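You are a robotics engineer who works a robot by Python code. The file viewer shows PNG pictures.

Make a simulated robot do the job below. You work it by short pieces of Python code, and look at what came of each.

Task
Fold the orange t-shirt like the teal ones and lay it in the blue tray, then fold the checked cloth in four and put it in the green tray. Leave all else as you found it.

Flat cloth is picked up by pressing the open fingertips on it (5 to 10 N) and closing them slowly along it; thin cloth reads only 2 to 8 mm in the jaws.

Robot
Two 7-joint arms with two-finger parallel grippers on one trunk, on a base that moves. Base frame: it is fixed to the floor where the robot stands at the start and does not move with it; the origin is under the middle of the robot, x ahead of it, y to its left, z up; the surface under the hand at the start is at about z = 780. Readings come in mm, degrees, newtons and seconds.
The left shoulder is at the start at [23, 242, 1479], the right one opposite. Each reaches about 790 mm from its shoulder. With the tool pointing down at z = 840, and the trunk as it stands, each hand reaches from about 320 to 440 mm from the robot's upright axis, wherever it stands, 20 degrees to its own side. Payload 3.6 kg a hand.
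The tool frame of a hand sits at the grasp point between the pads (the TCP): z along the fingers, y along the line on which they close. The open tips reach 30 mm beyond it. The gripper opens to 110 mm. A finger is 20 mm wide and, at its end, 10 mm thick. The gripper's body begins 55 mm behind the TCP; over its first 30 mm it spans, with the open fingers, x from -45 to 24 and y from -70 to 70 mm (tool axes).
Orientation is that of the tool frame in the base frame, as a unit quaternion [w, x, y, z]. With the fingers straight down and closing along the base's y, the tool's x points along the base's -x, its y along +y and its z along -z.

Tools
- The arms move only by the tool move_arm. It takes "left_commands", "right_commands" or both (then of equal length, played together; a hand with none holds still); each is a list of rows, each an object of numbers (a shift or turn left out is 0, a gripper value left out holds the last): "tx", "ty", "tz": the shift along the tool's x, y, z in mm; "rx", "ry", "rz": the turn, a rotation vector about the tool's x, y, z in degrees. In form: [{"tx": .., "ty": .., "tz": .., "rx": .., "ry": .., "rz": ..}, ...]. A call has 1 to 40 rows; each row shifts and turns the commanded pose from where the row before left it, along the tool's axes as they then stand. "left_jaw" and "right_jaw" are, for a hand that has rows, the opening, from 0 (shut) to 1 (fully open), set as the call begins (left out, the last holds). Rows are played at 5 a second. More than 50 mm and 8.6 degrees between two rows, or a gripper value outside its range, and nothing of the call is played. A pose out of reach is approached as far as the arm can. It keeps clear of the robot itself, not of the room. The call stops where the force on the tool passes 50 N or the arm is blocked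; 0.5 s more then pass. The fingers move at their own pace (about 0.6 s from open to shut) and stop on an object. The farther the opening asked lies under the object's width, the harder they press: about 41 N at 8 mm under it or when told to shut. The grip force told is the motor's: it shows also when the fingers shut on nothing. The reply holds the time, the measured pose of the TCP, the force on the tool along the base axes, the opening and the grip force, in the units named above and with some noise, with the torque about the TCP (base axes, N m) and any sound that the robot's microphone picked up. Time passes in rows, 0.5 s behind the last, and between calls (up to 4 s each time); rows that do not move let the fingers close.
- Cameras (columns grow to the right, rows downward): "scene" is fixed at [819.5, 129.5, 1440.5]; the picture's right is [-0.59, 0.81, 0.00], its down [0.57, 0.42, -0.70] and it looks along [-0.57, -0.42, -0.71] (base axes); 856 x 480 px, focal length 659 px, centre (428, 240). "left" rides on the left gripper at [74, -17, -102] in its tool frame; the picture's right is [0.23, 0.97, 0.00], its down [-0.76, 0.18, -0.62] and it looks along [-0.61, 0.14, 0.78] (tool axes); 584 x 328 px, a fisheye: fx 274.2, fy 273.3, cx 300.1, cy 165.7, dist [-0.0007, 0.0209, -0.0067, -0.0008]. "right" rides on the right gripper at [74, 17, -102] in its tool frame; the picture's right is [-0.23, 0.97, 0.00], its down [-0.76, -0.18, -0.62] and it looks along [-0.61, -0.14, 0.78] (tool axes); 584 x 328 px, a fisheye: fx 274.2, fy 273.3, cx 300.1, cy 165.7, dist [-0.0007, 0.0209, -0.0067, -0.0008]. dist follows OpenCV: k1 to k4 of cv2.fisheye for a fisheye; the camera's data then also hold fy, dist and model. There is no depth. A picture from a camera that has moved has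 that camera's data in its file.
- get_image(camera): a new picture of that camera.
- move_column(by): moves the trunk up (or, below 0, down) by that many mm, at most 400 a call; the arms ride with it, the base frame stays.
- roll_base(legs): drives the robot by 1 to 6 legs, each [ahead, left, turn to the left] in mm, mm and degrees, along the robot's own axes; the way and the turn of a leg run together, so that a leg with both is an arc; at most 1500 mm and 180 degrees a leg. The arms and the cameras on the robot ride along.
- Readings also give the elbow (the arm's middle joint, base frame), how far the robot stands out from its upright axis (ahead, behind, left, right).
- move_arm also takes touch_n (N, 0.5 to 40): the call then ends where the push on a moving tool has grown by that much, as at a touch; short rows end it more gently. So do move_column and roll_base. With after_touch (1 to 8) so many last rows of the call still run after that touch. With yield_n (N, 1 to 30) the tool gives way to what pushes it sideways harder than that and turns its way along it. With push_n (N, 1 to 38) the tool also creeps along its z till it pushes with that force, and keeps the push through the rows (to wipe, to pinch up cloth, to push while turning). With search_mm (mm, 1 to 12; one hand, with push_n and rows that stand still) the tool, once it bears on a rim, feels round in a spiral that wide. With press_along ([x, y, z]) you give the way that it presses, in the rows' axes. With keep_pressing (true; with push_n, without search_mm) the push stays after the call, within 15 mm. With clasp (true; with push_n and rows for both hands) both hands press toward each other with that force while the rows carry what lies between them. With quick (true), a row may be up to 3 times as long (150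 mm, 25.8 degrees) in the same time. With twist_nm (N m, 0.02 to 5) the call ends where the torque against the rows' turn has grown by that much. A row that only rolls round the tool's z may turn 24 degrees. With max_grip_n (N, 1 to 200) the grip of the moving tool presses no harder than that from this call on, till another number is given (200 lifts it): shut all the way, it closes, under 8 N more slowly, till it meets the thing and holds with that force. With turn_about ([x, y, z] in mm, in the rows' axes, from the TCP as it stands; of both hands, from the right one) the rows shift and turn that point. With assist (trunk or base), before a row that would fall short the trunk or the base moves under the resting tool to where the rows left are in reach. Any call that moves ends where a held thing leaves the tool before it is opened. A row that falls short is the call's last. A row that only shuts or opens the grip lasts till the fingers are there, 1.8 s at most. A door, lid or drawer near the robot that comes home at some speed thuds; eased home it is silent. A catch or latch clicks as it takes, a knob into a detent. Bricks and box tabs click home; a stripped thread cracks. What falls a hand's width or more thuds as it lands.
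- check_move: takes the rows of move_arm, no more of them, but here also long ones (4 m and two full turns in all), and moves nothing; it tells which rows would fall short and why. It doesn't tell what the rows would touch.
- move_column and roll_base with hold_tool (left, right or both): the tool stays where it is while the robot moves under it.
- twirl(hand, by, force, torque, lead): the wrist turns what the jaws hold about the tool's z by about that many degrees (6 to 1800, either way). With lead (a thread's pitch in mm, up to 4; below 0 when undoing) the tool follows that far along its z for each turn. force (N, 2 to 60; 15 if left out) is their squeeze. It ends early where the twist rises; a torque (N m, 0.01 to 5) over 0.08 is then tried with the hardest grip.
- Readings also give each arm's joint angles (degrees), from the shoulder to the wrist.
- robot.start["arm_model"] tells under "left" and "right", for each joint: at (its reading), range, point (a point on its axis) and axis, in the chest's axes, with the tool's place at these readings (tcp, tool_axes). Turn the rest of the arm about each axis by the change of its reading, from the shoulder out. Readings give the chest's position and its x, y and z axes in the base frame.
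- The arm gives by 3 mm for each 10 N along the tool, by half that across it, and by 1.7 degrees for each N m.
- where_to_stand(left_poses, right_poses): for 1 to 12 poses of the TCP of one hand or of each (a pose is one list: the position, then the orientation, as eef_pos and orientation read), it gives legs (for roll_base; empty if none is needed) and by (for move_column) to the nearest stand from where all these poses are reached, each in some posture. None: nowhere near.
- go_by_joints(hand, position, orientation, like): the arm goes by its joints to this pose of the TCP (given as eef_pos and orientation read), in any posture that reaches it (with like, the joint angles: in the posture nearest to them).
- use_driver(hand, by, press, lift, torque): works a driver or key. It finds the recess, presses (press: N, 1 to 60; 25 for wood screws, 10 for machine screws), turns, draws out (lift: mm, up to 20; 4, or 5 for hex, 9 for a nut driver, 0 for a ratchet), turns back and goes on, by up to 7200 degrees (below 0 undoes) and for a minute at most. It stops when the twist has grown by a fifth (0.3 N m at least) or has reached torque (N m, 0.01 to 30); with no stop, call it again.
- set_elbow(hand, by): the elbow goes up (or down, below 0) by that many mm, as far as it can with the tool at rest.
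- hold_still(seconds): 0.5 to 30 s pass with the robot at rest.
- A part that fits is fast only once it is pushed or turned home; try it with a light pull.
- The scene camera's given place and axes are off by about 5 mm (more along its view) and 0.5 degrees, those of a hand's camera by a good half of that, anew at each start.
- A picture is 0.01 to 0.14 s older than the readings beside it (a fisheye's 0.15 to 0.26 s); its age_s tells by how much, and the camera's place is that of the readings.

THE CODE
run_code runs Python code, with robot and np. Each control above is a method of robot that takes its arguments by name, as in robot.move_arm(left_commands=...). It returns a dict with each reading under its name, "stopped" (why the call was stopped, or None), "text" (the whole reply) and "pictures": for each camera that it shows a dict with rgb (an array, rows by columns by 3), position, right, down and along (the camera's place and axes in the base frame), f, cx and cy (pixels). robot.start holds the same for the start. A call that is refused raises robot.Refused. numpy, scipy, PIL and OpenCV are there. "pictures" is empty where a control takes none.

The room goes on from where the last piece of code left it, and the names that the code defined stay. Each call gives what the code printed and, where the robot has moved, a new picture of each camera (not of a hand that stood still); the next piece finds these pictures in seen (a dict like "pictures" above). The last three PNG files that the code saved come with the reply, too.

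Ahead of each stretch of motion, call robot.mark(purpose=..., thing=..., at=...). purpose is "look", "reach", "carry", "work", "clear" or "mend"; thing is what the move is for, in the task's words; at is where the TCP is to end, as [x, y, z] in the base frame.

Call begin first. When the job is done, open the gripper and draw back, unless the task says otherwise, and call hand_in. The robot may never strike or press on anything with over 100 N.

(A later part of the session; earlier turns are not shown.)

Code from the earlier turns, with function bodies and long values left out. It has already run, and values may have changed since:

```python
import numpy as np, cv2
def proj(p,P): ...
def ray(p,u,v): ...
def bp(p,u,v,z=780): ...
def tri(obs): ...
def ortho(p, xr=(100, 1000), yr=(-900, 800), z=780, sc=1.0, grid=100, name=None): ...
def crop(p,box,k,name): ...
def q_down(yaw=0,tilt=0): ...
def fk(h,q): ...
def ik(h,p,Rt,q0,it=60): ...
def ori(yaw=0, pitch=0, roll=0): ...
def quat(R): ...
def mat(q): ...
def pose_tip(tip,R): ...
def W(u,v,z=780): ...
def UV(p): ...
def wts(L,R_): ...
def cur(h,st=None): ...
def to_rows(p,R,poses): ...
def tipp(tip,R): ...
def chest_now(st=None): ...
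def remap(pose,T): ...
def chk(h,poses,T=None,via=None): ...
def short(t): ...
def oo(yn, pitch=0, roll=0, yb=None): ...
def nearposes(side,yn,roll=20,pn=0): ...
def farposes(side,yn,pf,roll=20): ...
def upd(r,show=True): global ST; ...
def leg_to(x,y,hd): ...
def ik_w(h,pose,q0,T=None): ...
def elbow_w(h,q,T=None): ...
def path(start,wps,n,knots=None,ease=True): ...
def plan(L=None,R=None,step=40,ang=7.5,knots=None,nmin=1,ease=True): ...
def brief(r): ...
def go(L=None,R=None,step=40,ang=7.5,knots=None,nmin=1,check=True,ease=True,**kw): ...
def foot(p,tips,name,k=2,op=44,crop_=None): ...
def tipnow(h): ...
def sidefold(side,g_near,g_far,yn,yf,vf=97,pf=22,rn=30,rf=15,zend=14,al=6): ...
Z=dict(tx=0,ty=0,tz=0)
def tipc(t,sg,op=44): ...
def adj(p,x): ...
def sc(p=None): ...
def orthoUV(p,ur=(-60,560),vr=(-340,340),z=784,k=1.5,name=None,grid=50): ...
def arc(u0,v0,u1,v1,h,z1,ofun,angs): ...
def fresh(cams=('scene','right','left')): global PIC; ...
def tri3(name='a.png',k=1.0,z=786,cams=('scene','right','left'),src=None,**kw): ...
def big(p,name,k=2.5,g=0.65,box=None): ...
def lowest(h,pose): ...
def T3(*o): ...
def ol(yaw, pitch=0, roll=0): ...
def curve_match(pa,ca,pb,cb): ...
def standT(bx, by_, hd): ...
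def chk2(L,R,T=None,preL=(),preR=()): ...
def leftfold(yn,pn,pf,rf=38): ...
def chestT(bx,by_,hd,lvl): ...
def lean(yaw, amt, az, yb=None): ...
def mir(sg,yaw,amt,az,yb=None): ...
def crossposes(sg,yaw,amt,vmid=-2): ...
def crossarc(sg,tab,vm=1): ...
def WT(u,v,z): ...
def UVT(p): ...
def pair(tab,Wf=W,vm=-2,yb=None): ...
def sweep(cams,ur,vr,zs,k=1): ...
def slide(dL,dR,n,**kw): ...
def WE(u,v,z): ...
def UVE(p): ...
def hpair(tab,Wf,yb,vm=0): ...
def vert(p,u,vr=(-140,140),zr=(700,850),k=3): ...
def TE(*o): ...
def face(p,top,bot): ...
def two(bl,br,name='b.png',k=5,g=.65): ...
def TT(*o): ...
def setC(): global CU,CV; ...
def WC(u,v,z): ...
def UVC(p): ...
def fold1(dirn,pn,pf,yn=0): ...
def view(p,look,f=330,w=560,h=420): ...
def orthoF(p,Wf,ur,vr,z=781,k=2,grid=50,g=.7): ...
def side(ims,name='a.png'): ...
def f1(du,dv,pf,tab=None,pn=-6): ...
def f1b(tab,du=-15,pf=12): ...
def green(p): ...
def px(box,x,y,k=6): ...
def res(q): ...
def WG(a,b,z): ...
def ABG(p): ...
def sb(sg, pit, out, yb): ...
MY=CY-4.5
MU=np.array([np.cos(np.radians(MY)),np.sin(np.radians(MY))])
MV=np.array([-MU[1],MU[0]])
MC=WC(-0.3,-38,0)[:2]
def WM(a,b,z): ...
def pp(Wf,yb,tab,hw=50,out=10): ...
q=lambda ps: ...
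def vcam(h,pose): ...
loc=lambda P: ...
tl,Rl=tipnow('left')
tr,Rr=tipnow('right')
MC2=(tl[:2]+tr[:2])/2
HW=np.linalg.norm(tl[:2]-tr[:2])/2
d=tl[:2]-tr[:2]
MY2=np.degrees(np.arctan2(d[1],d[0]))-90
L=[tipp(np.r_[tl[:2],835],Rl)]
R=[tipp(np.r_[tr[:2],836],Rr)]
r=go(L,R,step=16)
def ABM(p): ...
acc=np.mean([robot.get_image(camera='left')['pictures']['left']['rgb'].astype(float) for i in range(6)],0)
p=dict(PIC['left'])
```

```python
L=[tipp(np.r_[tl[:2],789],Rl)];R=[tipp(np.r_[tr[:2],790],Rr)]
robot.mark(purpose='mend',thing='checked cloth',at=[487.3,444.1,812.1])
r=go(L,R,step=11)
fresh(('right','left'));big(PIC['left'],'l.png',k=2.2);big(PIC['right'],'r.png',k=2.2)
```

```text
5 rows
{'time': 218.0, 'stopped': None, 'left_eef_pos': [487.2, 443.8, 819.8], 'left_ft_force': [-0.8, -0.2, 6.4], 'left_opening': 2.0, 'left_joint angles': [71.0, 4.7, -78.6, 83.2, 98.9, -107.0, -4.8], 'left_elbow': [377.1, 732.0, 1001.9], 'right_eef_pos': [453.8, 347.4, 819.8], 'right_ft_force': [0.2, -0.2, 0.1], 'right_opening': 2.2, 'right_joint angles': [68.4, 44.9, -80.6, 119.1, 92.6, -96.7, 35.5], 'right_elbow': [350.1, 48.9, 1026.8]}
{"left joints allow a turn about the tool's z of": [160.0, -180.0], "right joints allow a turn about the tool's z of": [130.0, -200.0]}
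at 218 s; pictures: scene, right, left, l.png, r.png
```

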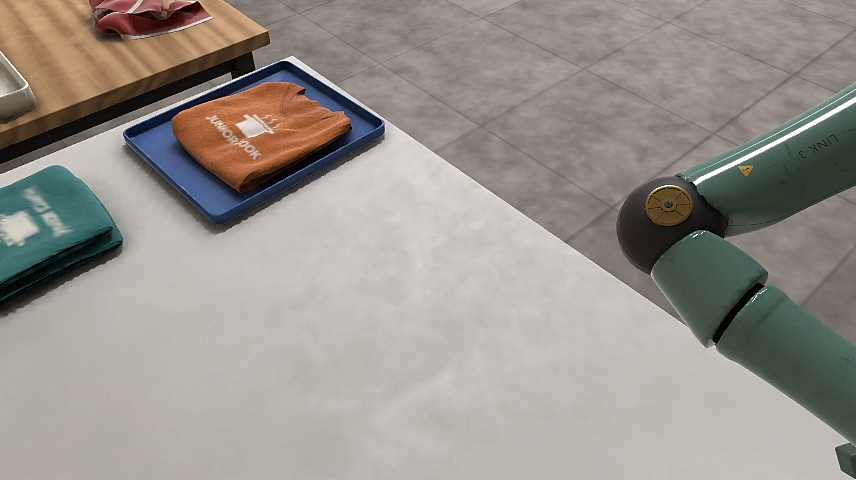

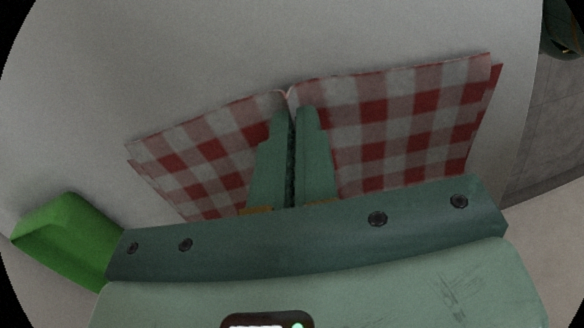

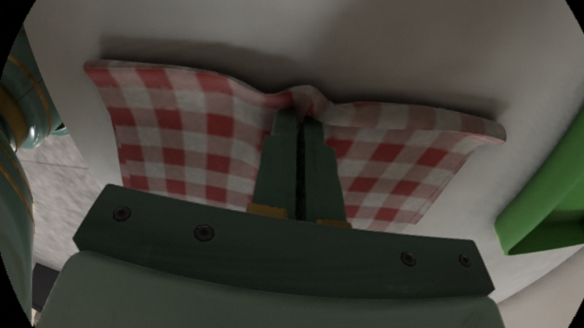

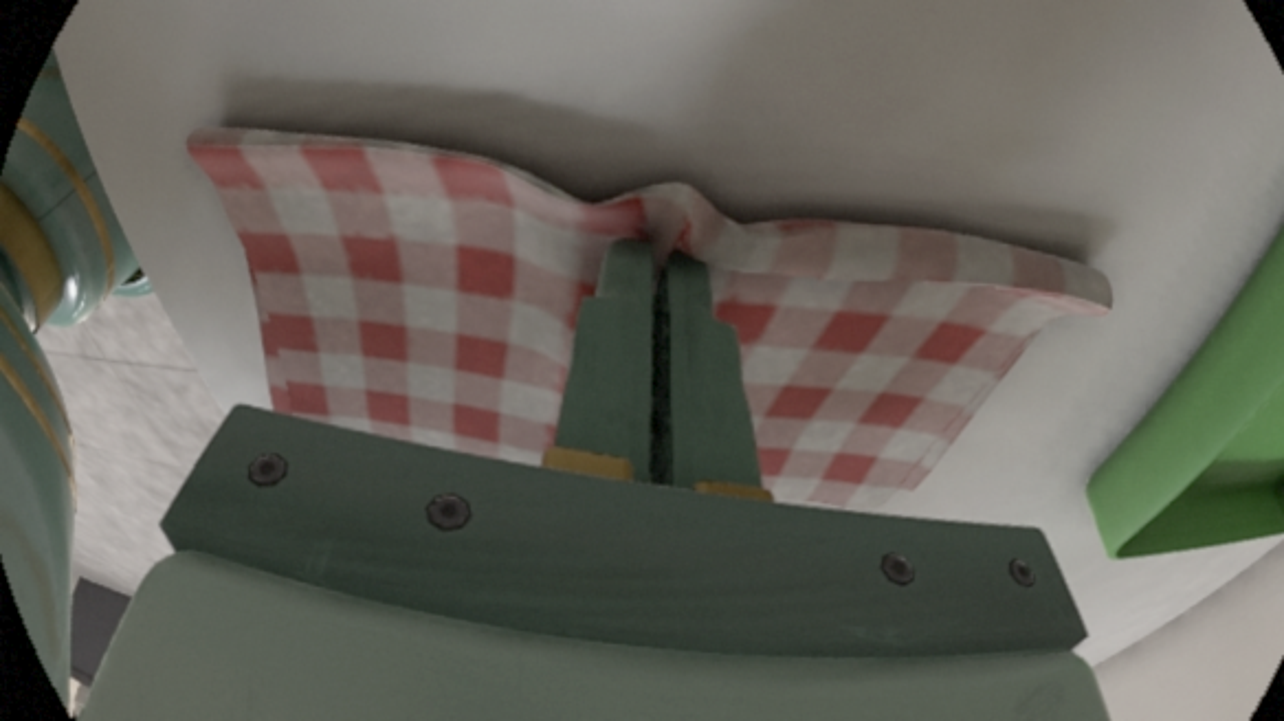

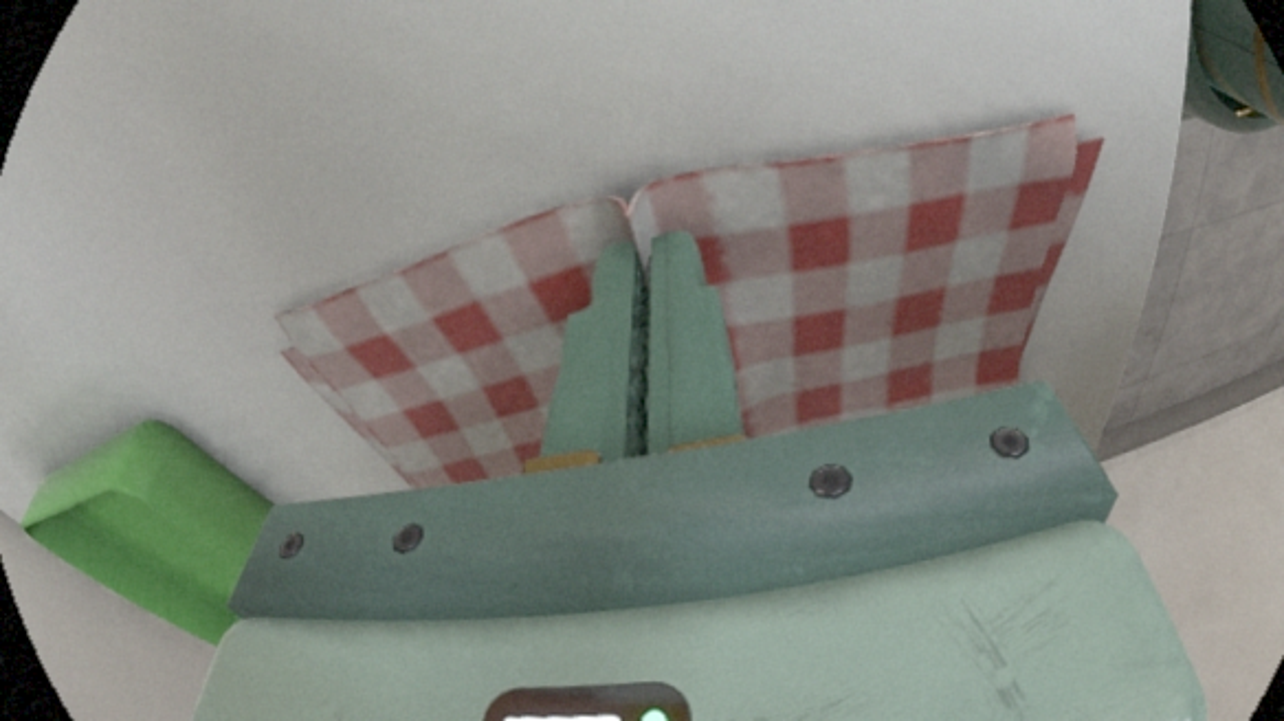

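```python
L=[tipp(np.r_[tl[:2],794],Rl)];R=[tipp(np.r_[tr[:2],793],Rr)]
robot.mark(purpose='mend',thing='checked cloth',at=[float(x) for x in L[0][0]])
r=go(L,R,nmin=3,left_jaw=46/110,right_jaw=46/110)
fresh(('right','left'));big(PIC['left'],'l.png',k=2.2);big(PIC['right'],'r.png',k=2.2)
two((215,50,385,190),(210,50,380,190),k=5,g=.55)
```

```text
3 rows
{'time': 219.5, 'stopped': None, 'left_eef_pos': [487.6, 443.7, 822.3], 'left_ft_force': [-0.3, -0.5, -0.6], 'left_opening': 46.4, 'left_joint angles': [71.3, 4.7, -78.5, 83.3, 99.3, -107.3, -4.5], 'left_elbow': [378.2, 732.0, 1003.0], 'right_eef_pos': [453.9, 347.0, 822.7], 'right_ft_force': [-0.3, -0.2, -0.5], 'right_opening': 45.6, 'right_joint angles': [68.9, 44.9, -80.8, 119.6, 93.1, -97.5, 36.3], 'right_elbow': [351.9, 48.9, 1028.0]}
{"left joints allow a turn about the tool's z of": [170.0, -180.0], "right joints allow a turn about the tool's z of": [130.0, -210.0]}
at 220 s; pictures: scene, right, left, l.png, r.png, b.png
```

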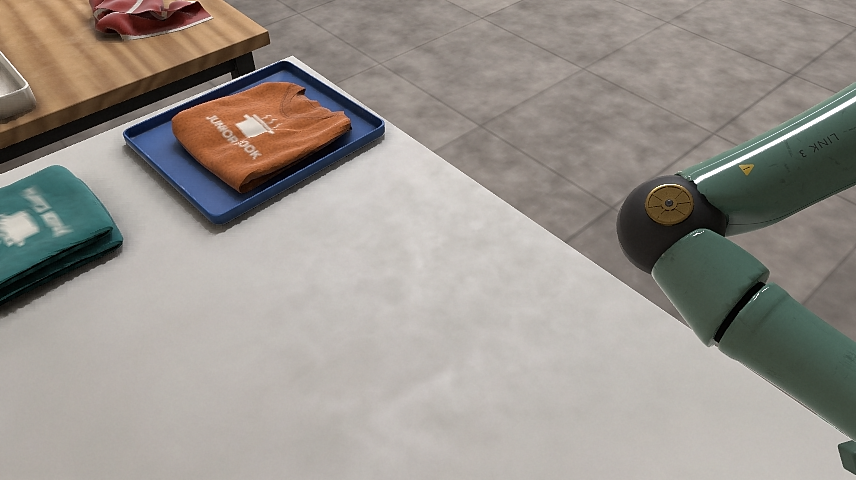

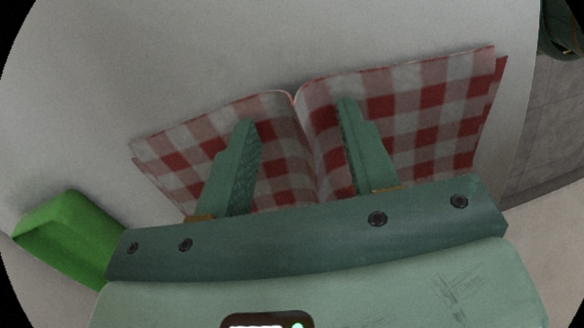

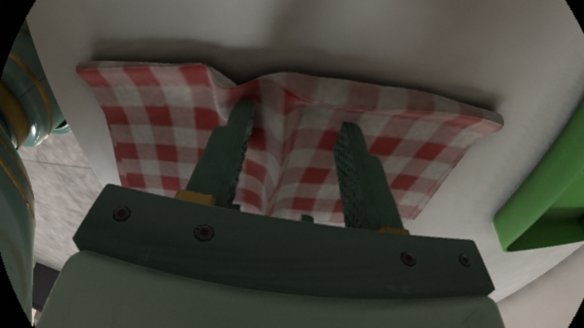

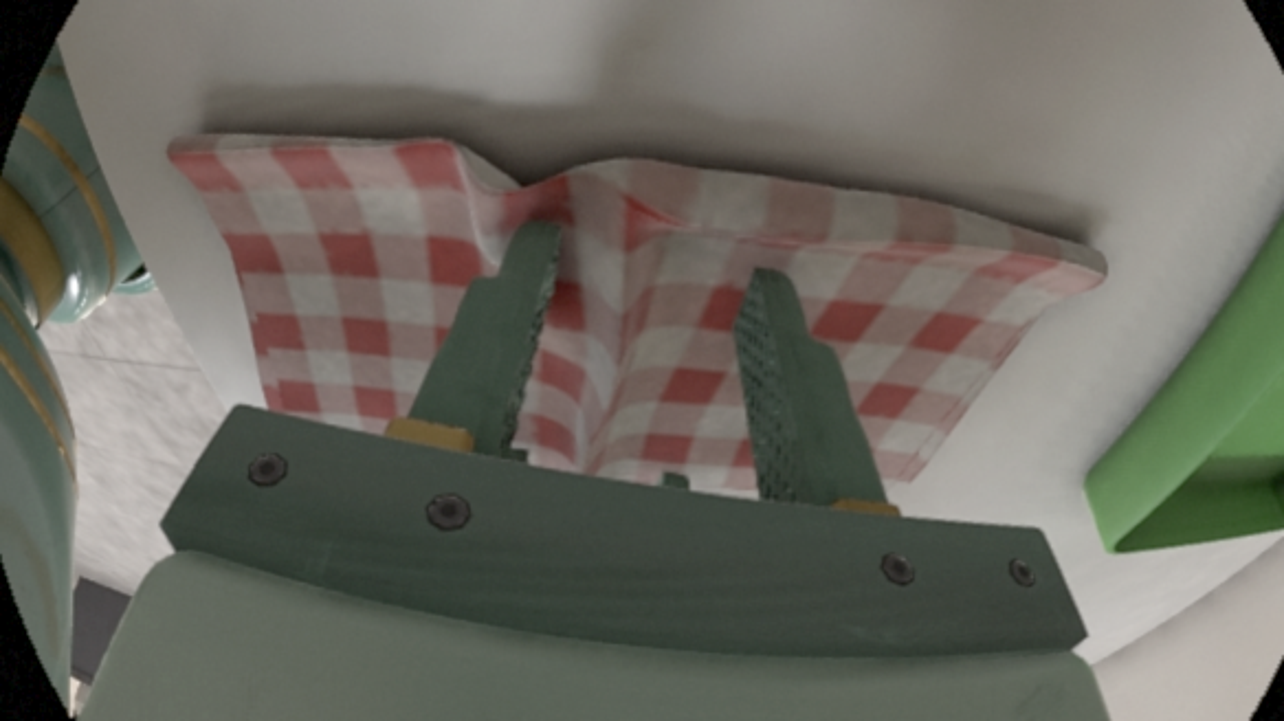

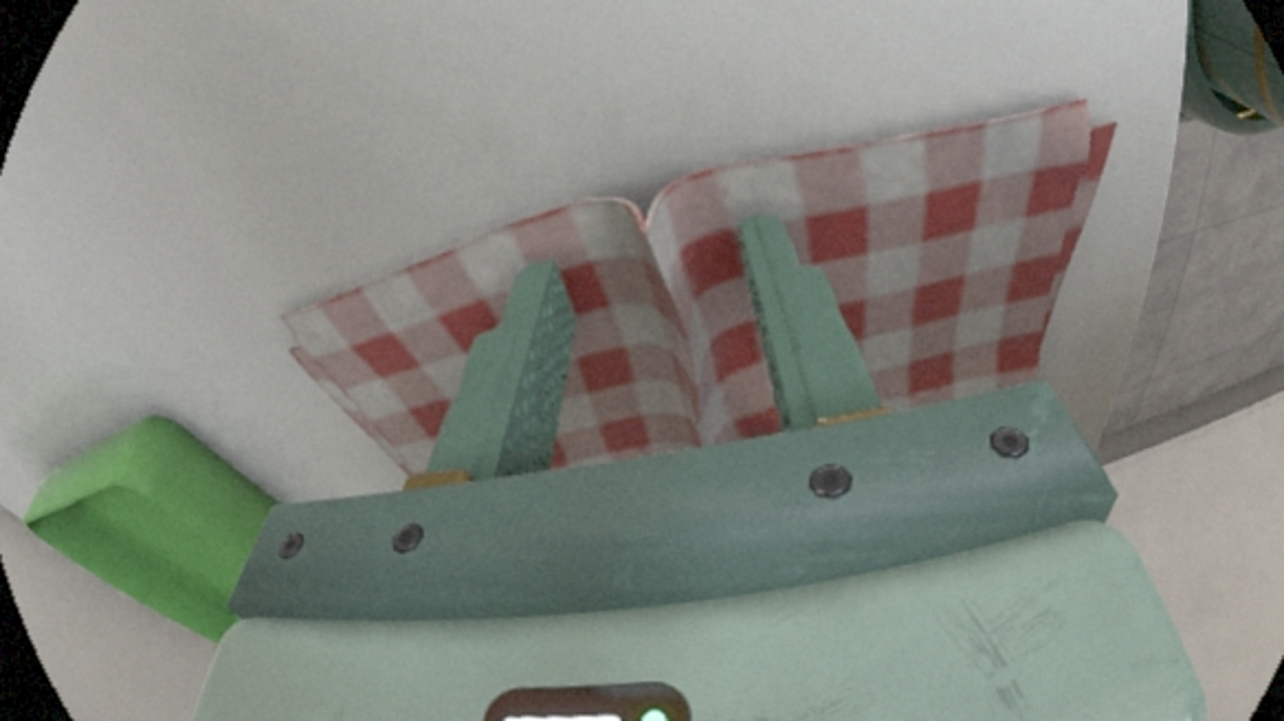

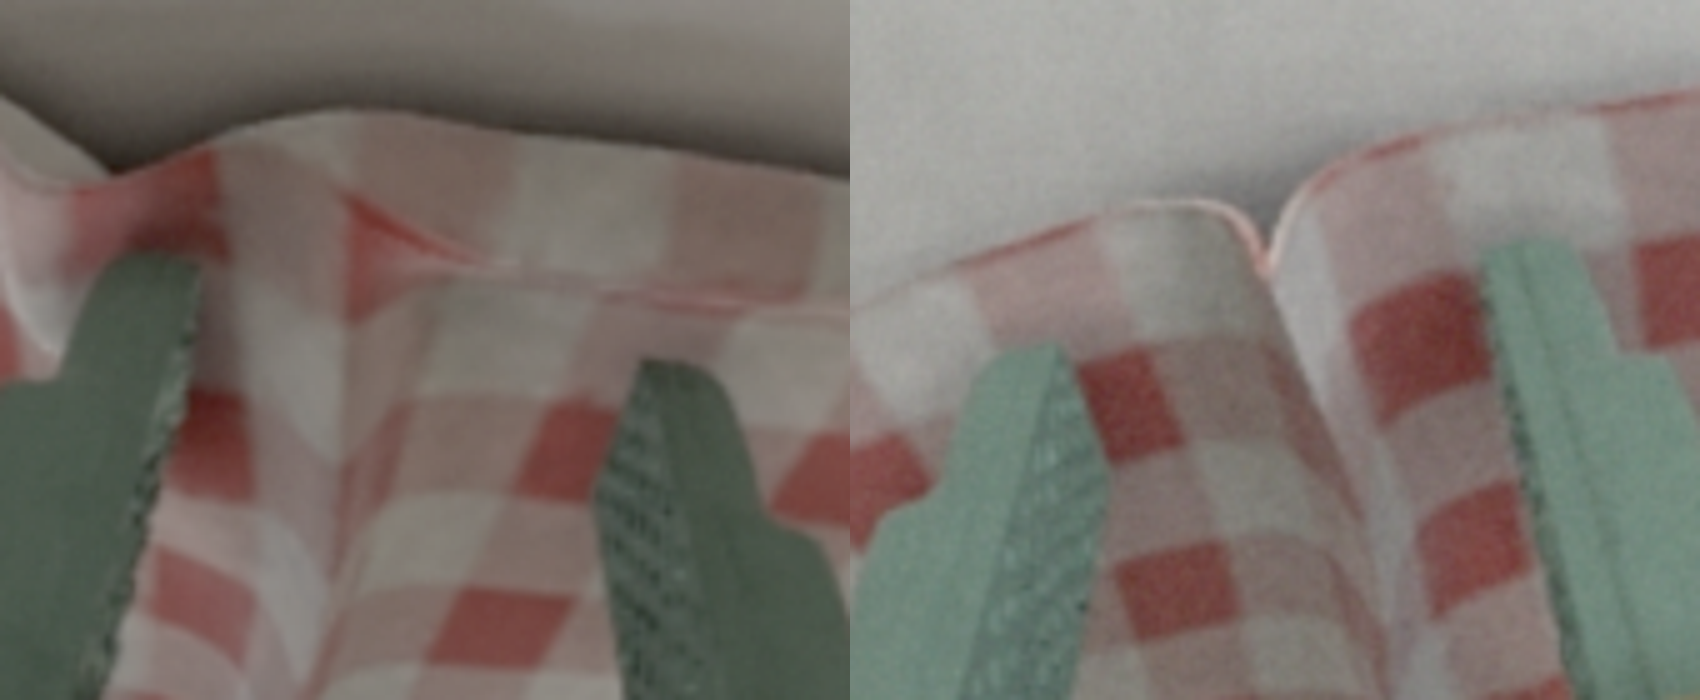

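```python
robot.mark(purpose='mend',thing='checked cloth',at=[float(x) for x in tipp(WM(-8,56,783),sb(1,0,8,MY))[0]])
r=upd(robot.move_arm(left_commands=[dict(ty=-4,tx=9)]+[Z]*5,right_commands=[dict(ty=3,tx=-4)]+[Z]*5,push_n=9),False);brief(r)
print(ABM(tipnow('left')[0]),tipnow('left')[0][2],ABM(tipnow('right')[0]),tipnow('right')[0][2])
fresh(('right','left'));big(PIC['left'],'l.png',k=2.2);big(PIC['right'],'r.png',k=2.2)
```

```text
{'time': 220.9, 'stopped': None, 'left_eef_pos': [486.3, 452.7, 812.0], 'left_ft_force': [0.6, 0.8, 10.2], 'left_opening': 46.4, 'left_joint angles': [70.1, 6.0, -78.7, 83.7, 98.0, -106.4, -5.8], 'left_elbow': [375.1, 738.9, 997.0], 'right_eef_pos': [452.2, 353.5, 813.7], 'right_ft_force': [0.5, -1.1, 9.0], 'right_opening': 45.6, 'right_joint angles': [67.9, 43.6, -81.2, 118.3, 91.6, -96.8, 36.2], 'right_elbow': [353.0, 55.1, 1022.1]}
{'left_mean force': [0.26, 0.1, 5.32], 'right_mean force': [0.22, -0.65, 4.07], "left joints allow a turn about the tool's z of": [160.0, -180.0], "right joints allow a turn about the tool's z of": [130.0, -200.0]}
[-8.9 54.8] 782.2637122571584 [ -7.4 -42. ] 783.9891674754125
at 221 s; pictures: scene, right, left, l.png, r.png
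```

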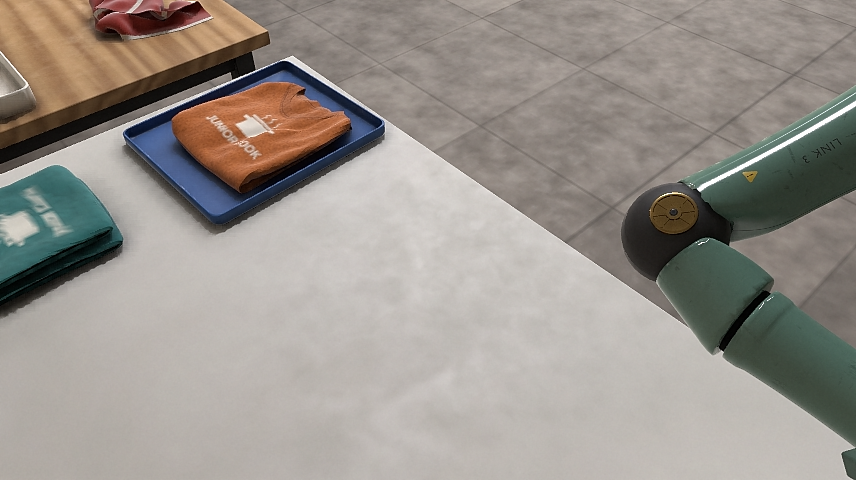

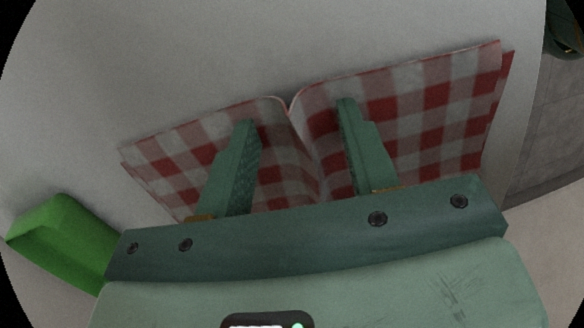

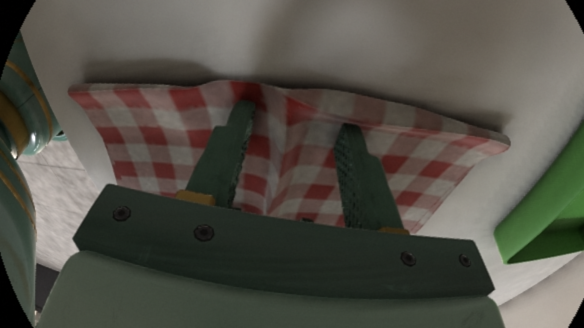

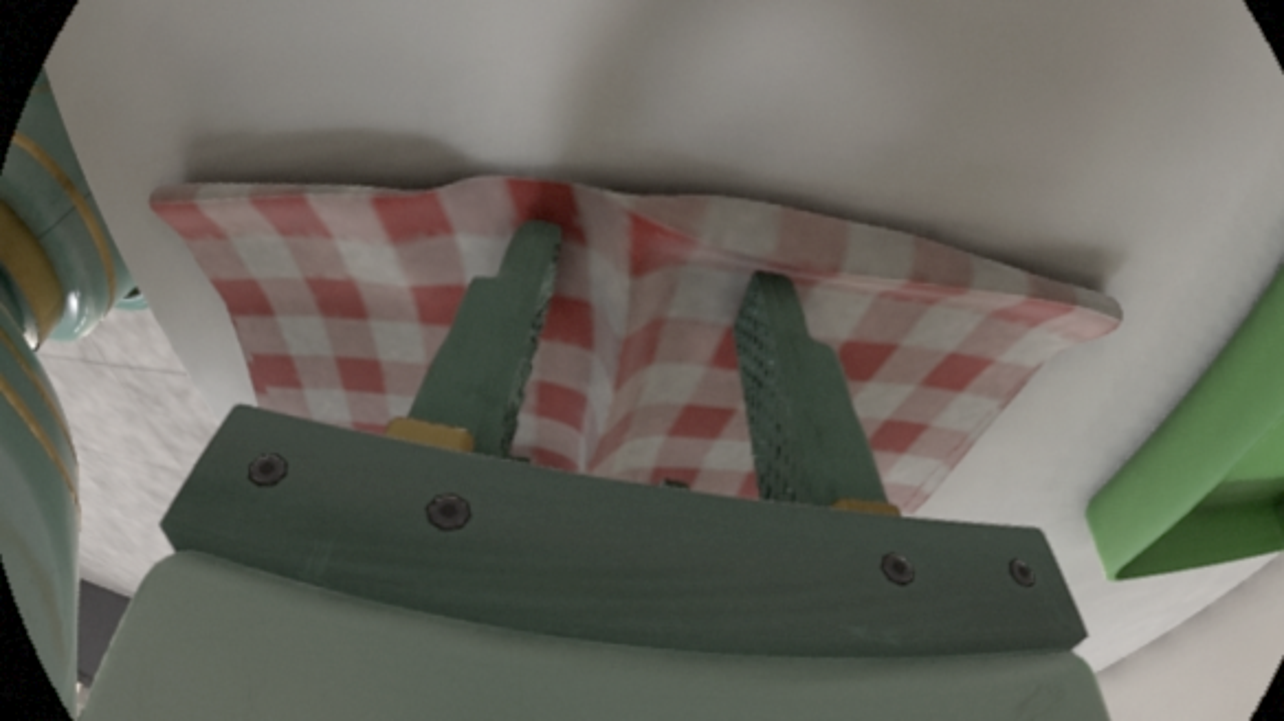

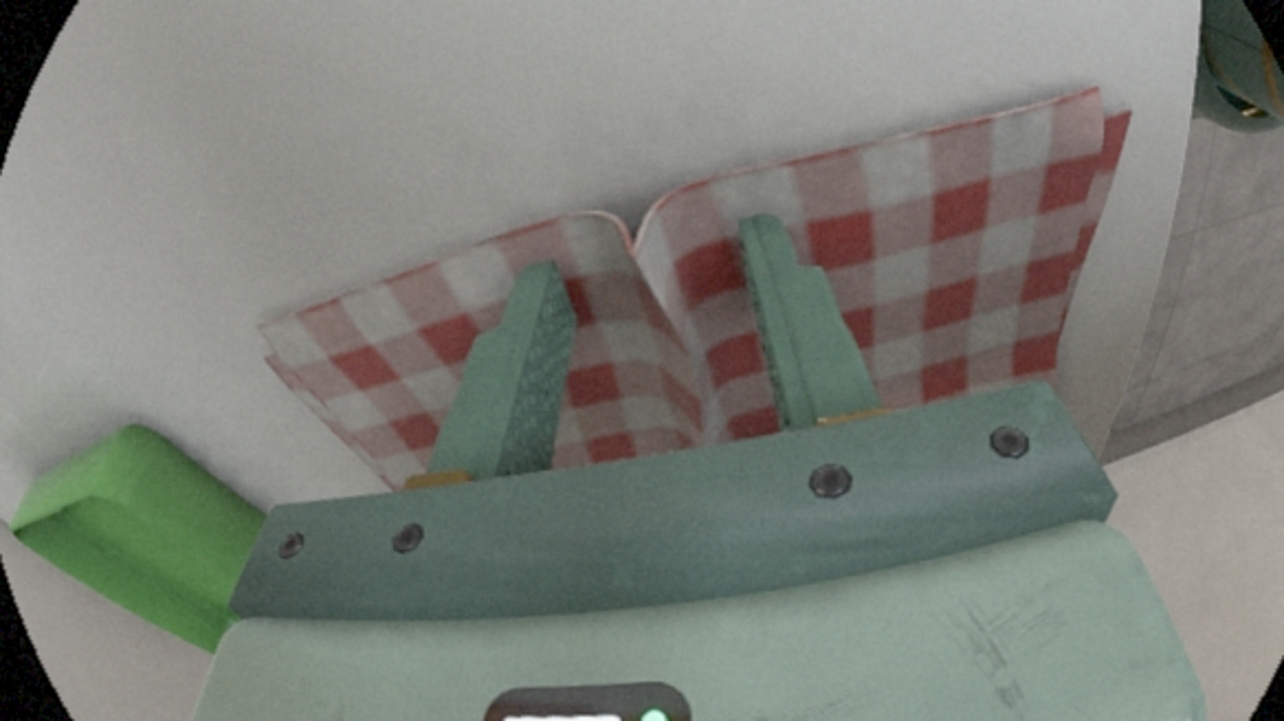

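```python
r=upd(robot.move_arm(left_commands=[Z]*6,right_commands=[Z]*6,push_n=9,left_jaw=0,right_jaw=0),False);brief(r)
fresh(('right','left'));big(PIC['left'],'l.png',k=2.2);big(PIC['right'],'r.png',k=2.2)
two((215,50,385,190),(210,50,380,190),k=5,g=.55)
```

```text
{'time': 223.5, 'stopped': None, 'left_eef_pos': [485.3, 452.4, 812.2], 'left_ft_force': [-0.8, 0.5, 8.3], 'left_opening': 9.0, 'left_joint angles': [70.0, 6.1, -78.8, 84.2, 97.7, -106.2, -5.5], 'left_elbow': [374.0, 740.0, 997.1], 'right_eef_pos': [451.9, 354.2, 813.7], 'right_ft_force': [-1.1, 0.3, 10.1], 'right_opening': 3.6, 'right_joint angles': [67.8, 43.6, -81.2, 118.4, 91.4, -96.6, 36.2], 'right_elbow': [353.0, 55.1, 1022.1]}
{'left_mean force': [-0.77, 0.19, 9.03], 'right_mean force': [-0.78, 0.33, 9.06], "left joints allow a turn about the tool's z of": [160.0, -180.0], "right joints allow a turn about the tool's z of": [130.0, -200.0]}
at 224 s; pictures: scene, right, left, l.png, r.png, b.png
```

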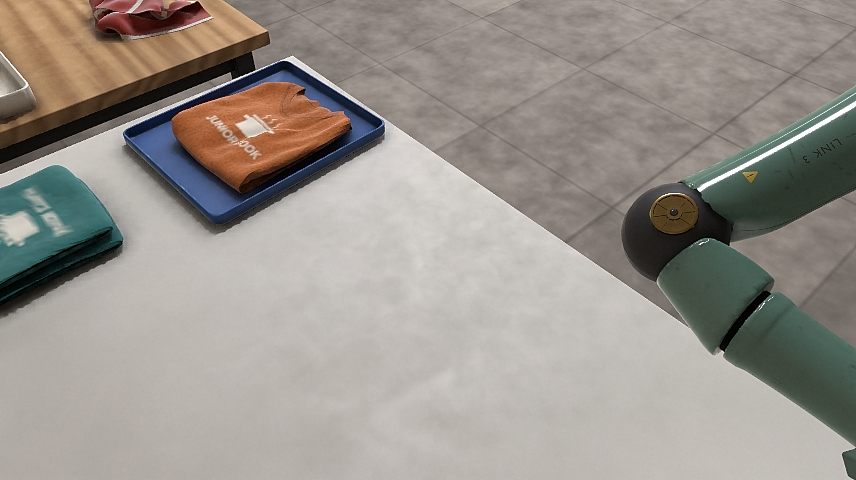

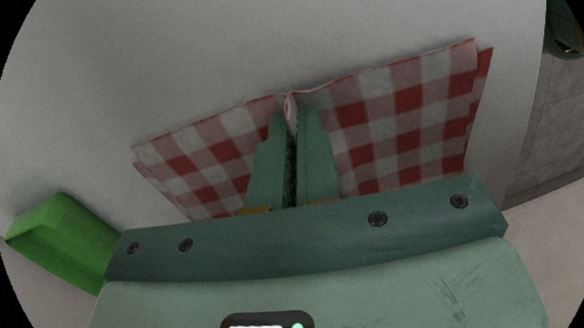

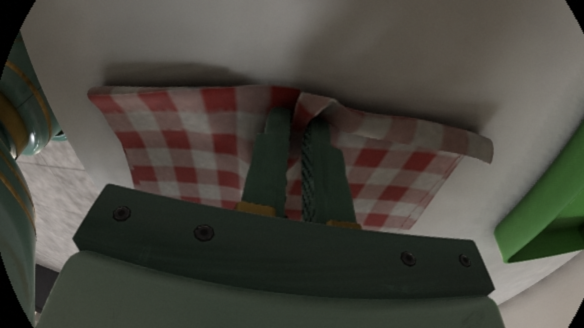

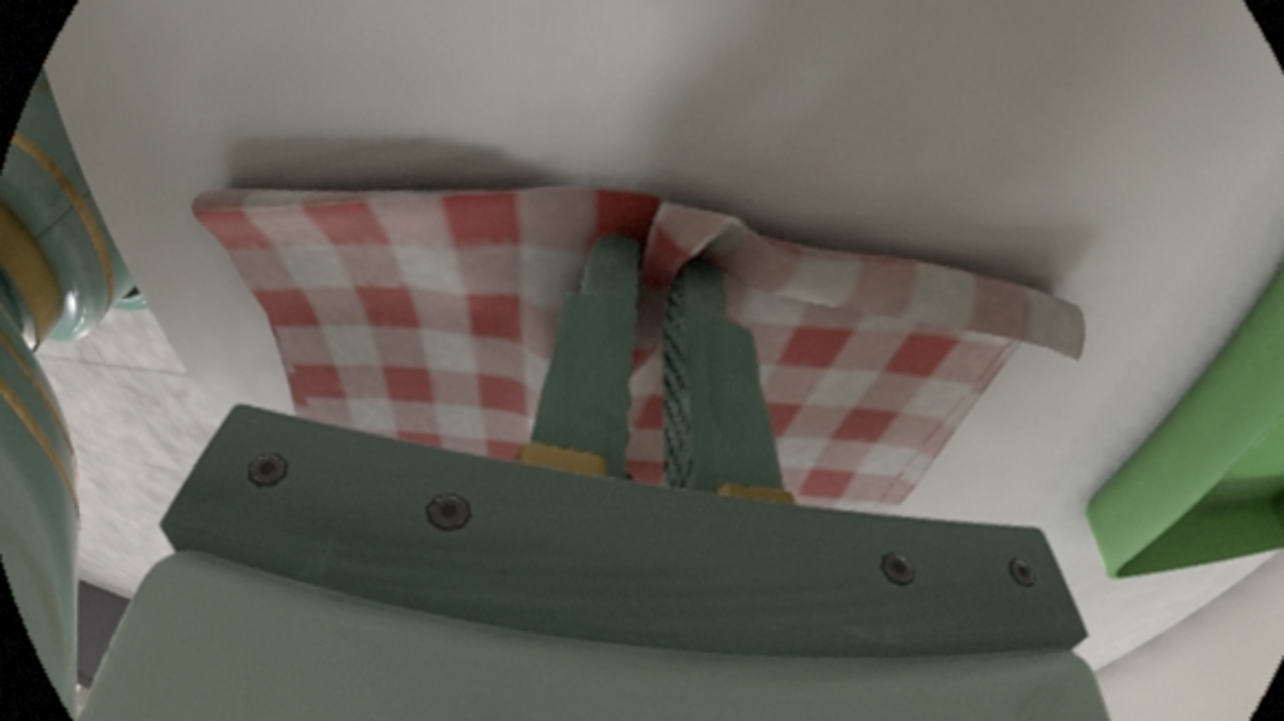

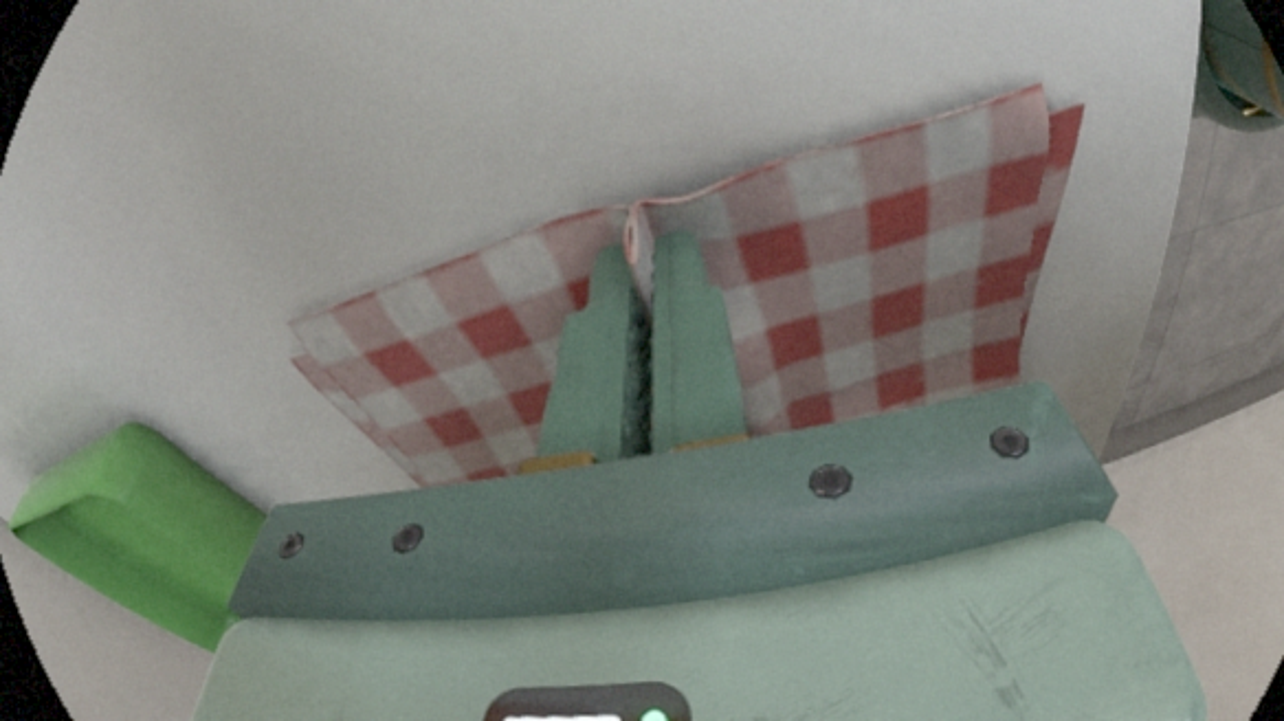

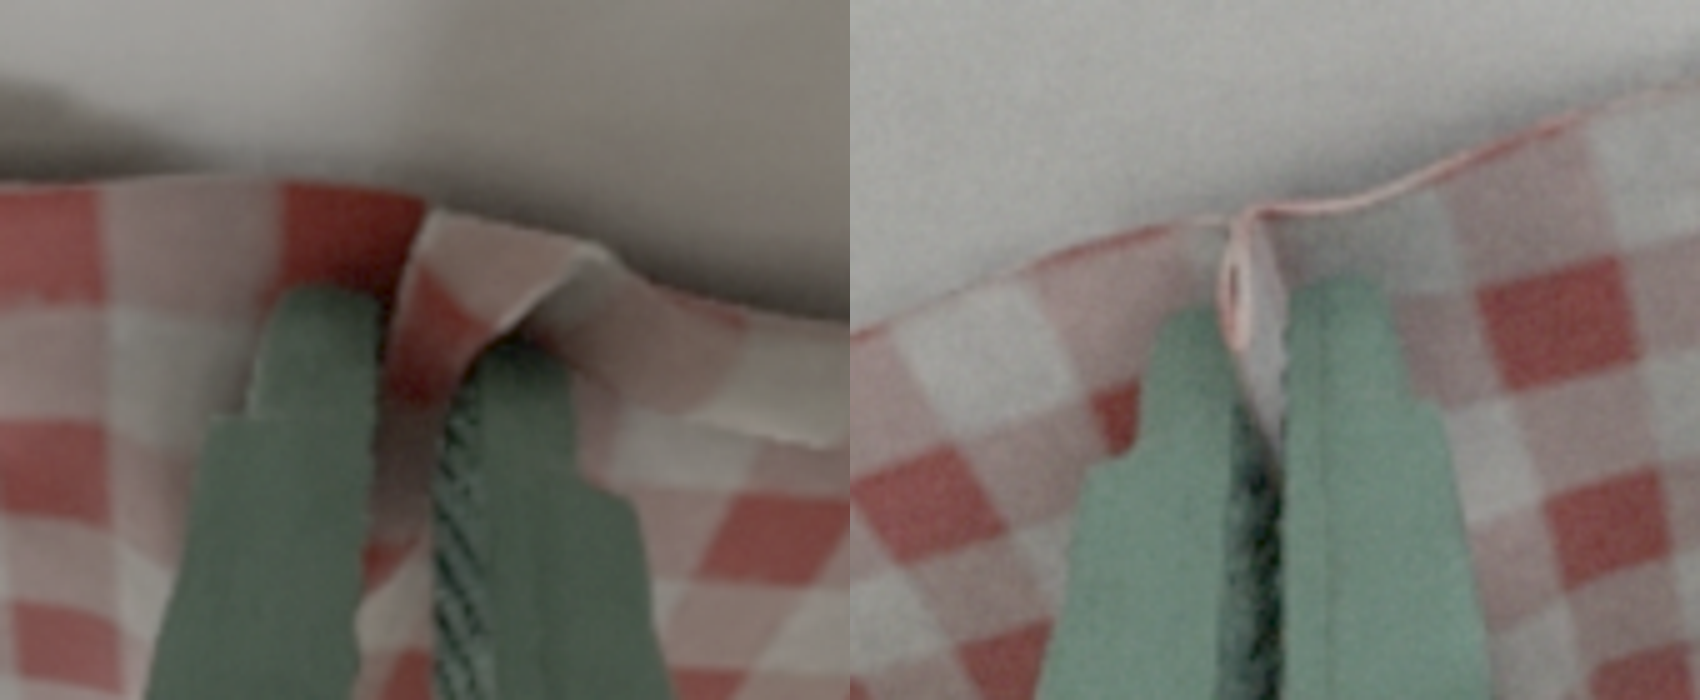

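```python
tl,Rl=tipnow('left');tr,Rr=tipnow('right')
MC2=(tl[:2]+tr[:2])/2;HW=np.linalg.norm(tl[:2]-tr[:2])/2;d=tl[:2]-tr[:2];MY2=np.degrees(np.arctan2(d[1],d[0]))-90;print(MC2,HW,MY2,MY)
L=[tipp(np.r_[tl[:2],840],Rl)];R=[tipp(np.r_[tr[:2],841],Rr)]
robot.mark(purpose='work',thing='checked cloth',at=[float(tl[0]),float(tl[1]),975.])
r=go(L,R,step=16)
fresh();big(PIC['left'],'l.png',k=2.2);big(PIC['right'],'r.png',k=2.2)
```

```text
[468.6412723  403.39822108] 47.767853310049816 -18.75414711567973 -19.8
5 rows
{'time': 225.0, 'stopped': None, 'left_eef_pos': [486.6, 452.6, 866.1], 'left_ft_force': [0.2, -0.9, 0.0], 'left_opening': 8.2, 'left_joint angles': [76.5, 7.2, -78.2, 88.8, 106.3, -110.8, 0.9], 'left_elbow': [390.0, 746.3, 1029.1], 'right_eef_pos': [452.4, 354.1, 867.8], 'right_ft_force': [0.0, 0.2, -0.5], 'right_opening': 3.6, 'right_joint angles': [75.5, 44.7, -80.4, 123.0, 101.2, -102.0, 41.5], 'right_elbow': [365.0, 49.8, 1052.9]}
{"left joints allow a turn about the tool's z of": [180.0, -180.0], "right joints allow a turn about the tool's z of": [130.0, -220.0]}
at 225 s; pictures: scene, right, left, l.png, r.png
```

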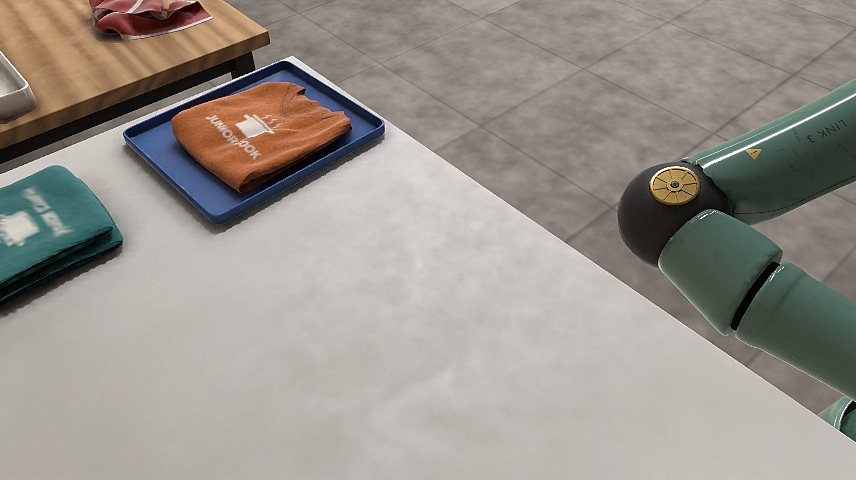

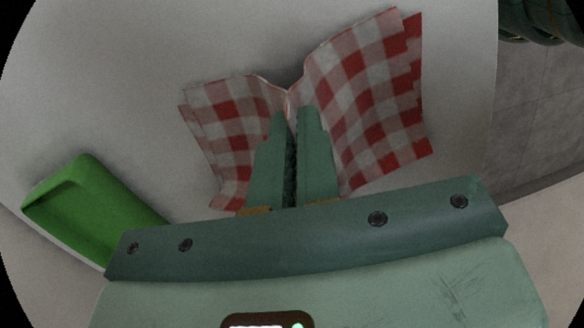

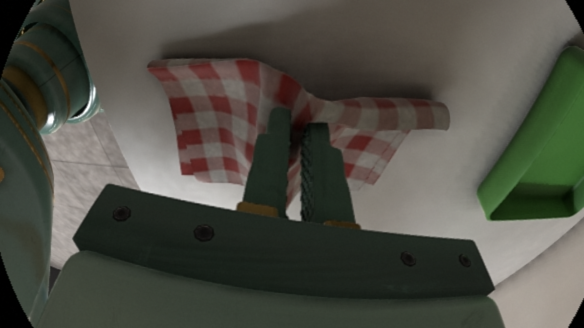

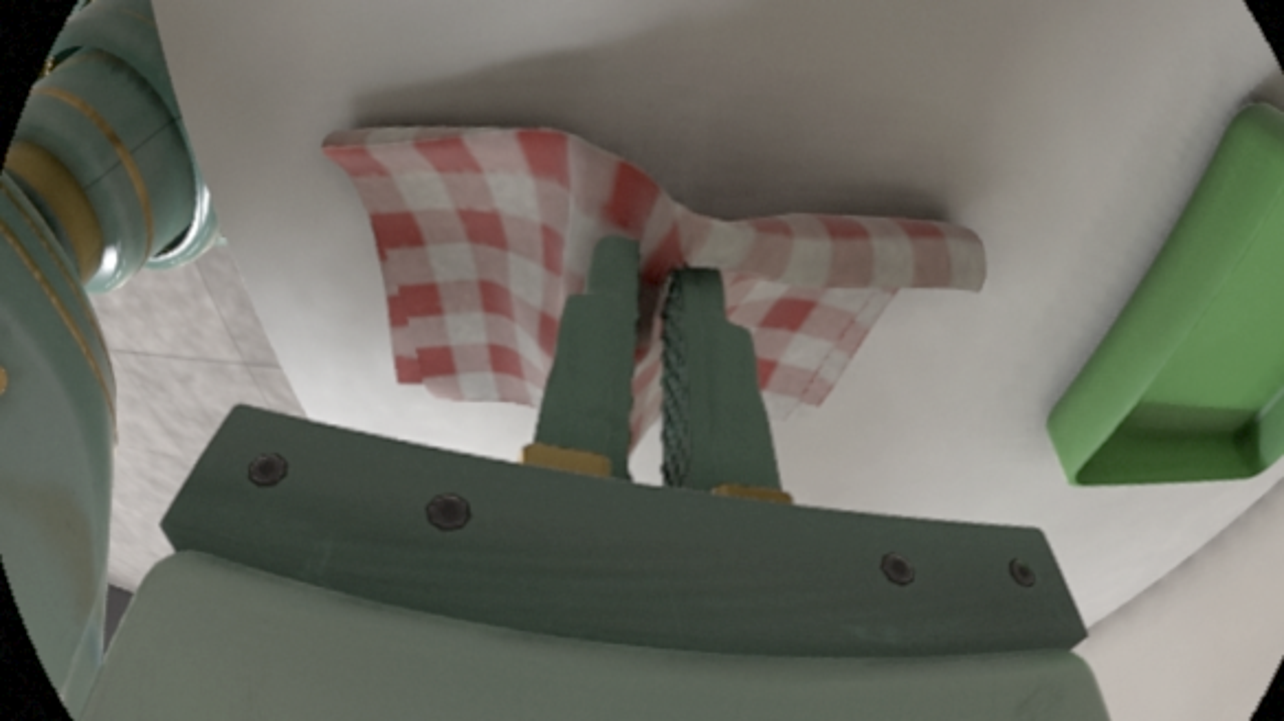

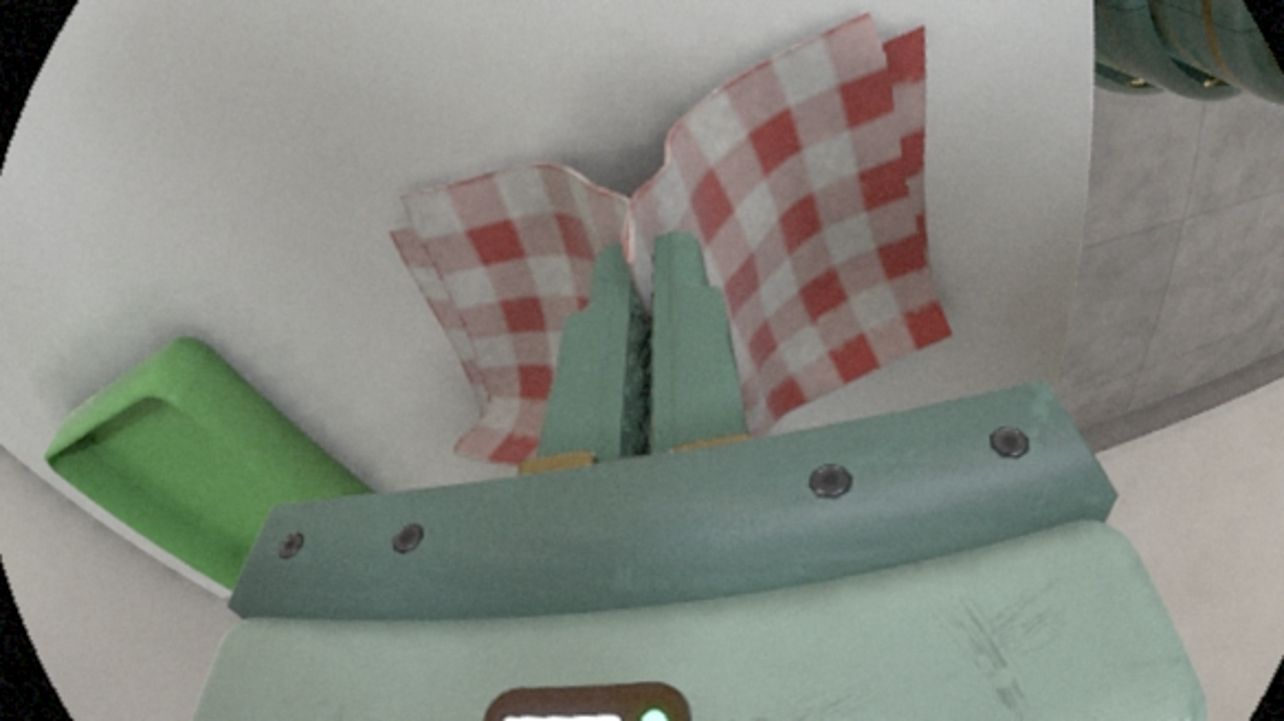

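```python
for nm,(x,y) in dict(near_bot=(924,27),near_top=(867,13),far_bot=(390,232),far_top=(401,197)).items(): print(nm,ABM(bp(PIC['right'],x/2.2,y/2.2,783)))
cp=vcam('right',(np.array([451.9,354.2,813.7]),Rr))
for nm,(x,y) in dict(near_bot=(1084,105),near_top=(1041,84),far_bot=(291,359),far_top=(290,323)).items(): print('at pinch',nm,ABM(bp(cp,x/2.2,y/2.2,783)))
def avg(h,n=6):
    p=dict(PIC[h]);p['rgb']=np.mean([robot.get_image(camera=h)['pictures'][h]['rgb'].astype(float) for i in range(n)],0);return p
big(avg('right'),'r.png',k=10,box=(225,45,355,145));big(avg('left'),'l.png',k=7,box=(200,45,400,185),g=.55)
```

```text
near_bot [-98.7 -75.3]
near_top [-80.5 -81.6]
far_bot [ 90.4 -44.8]
far_top [ 79.2 -56.7]
at pinch near_bot [-121.5  -70.7]
at pinch near_top [-107.4  -77.1]
at pinch far_bot [113.6 -40.8]
at pinch far_top [103.3 -54.1]
at 226 s; pictures: r.png, l.png
```

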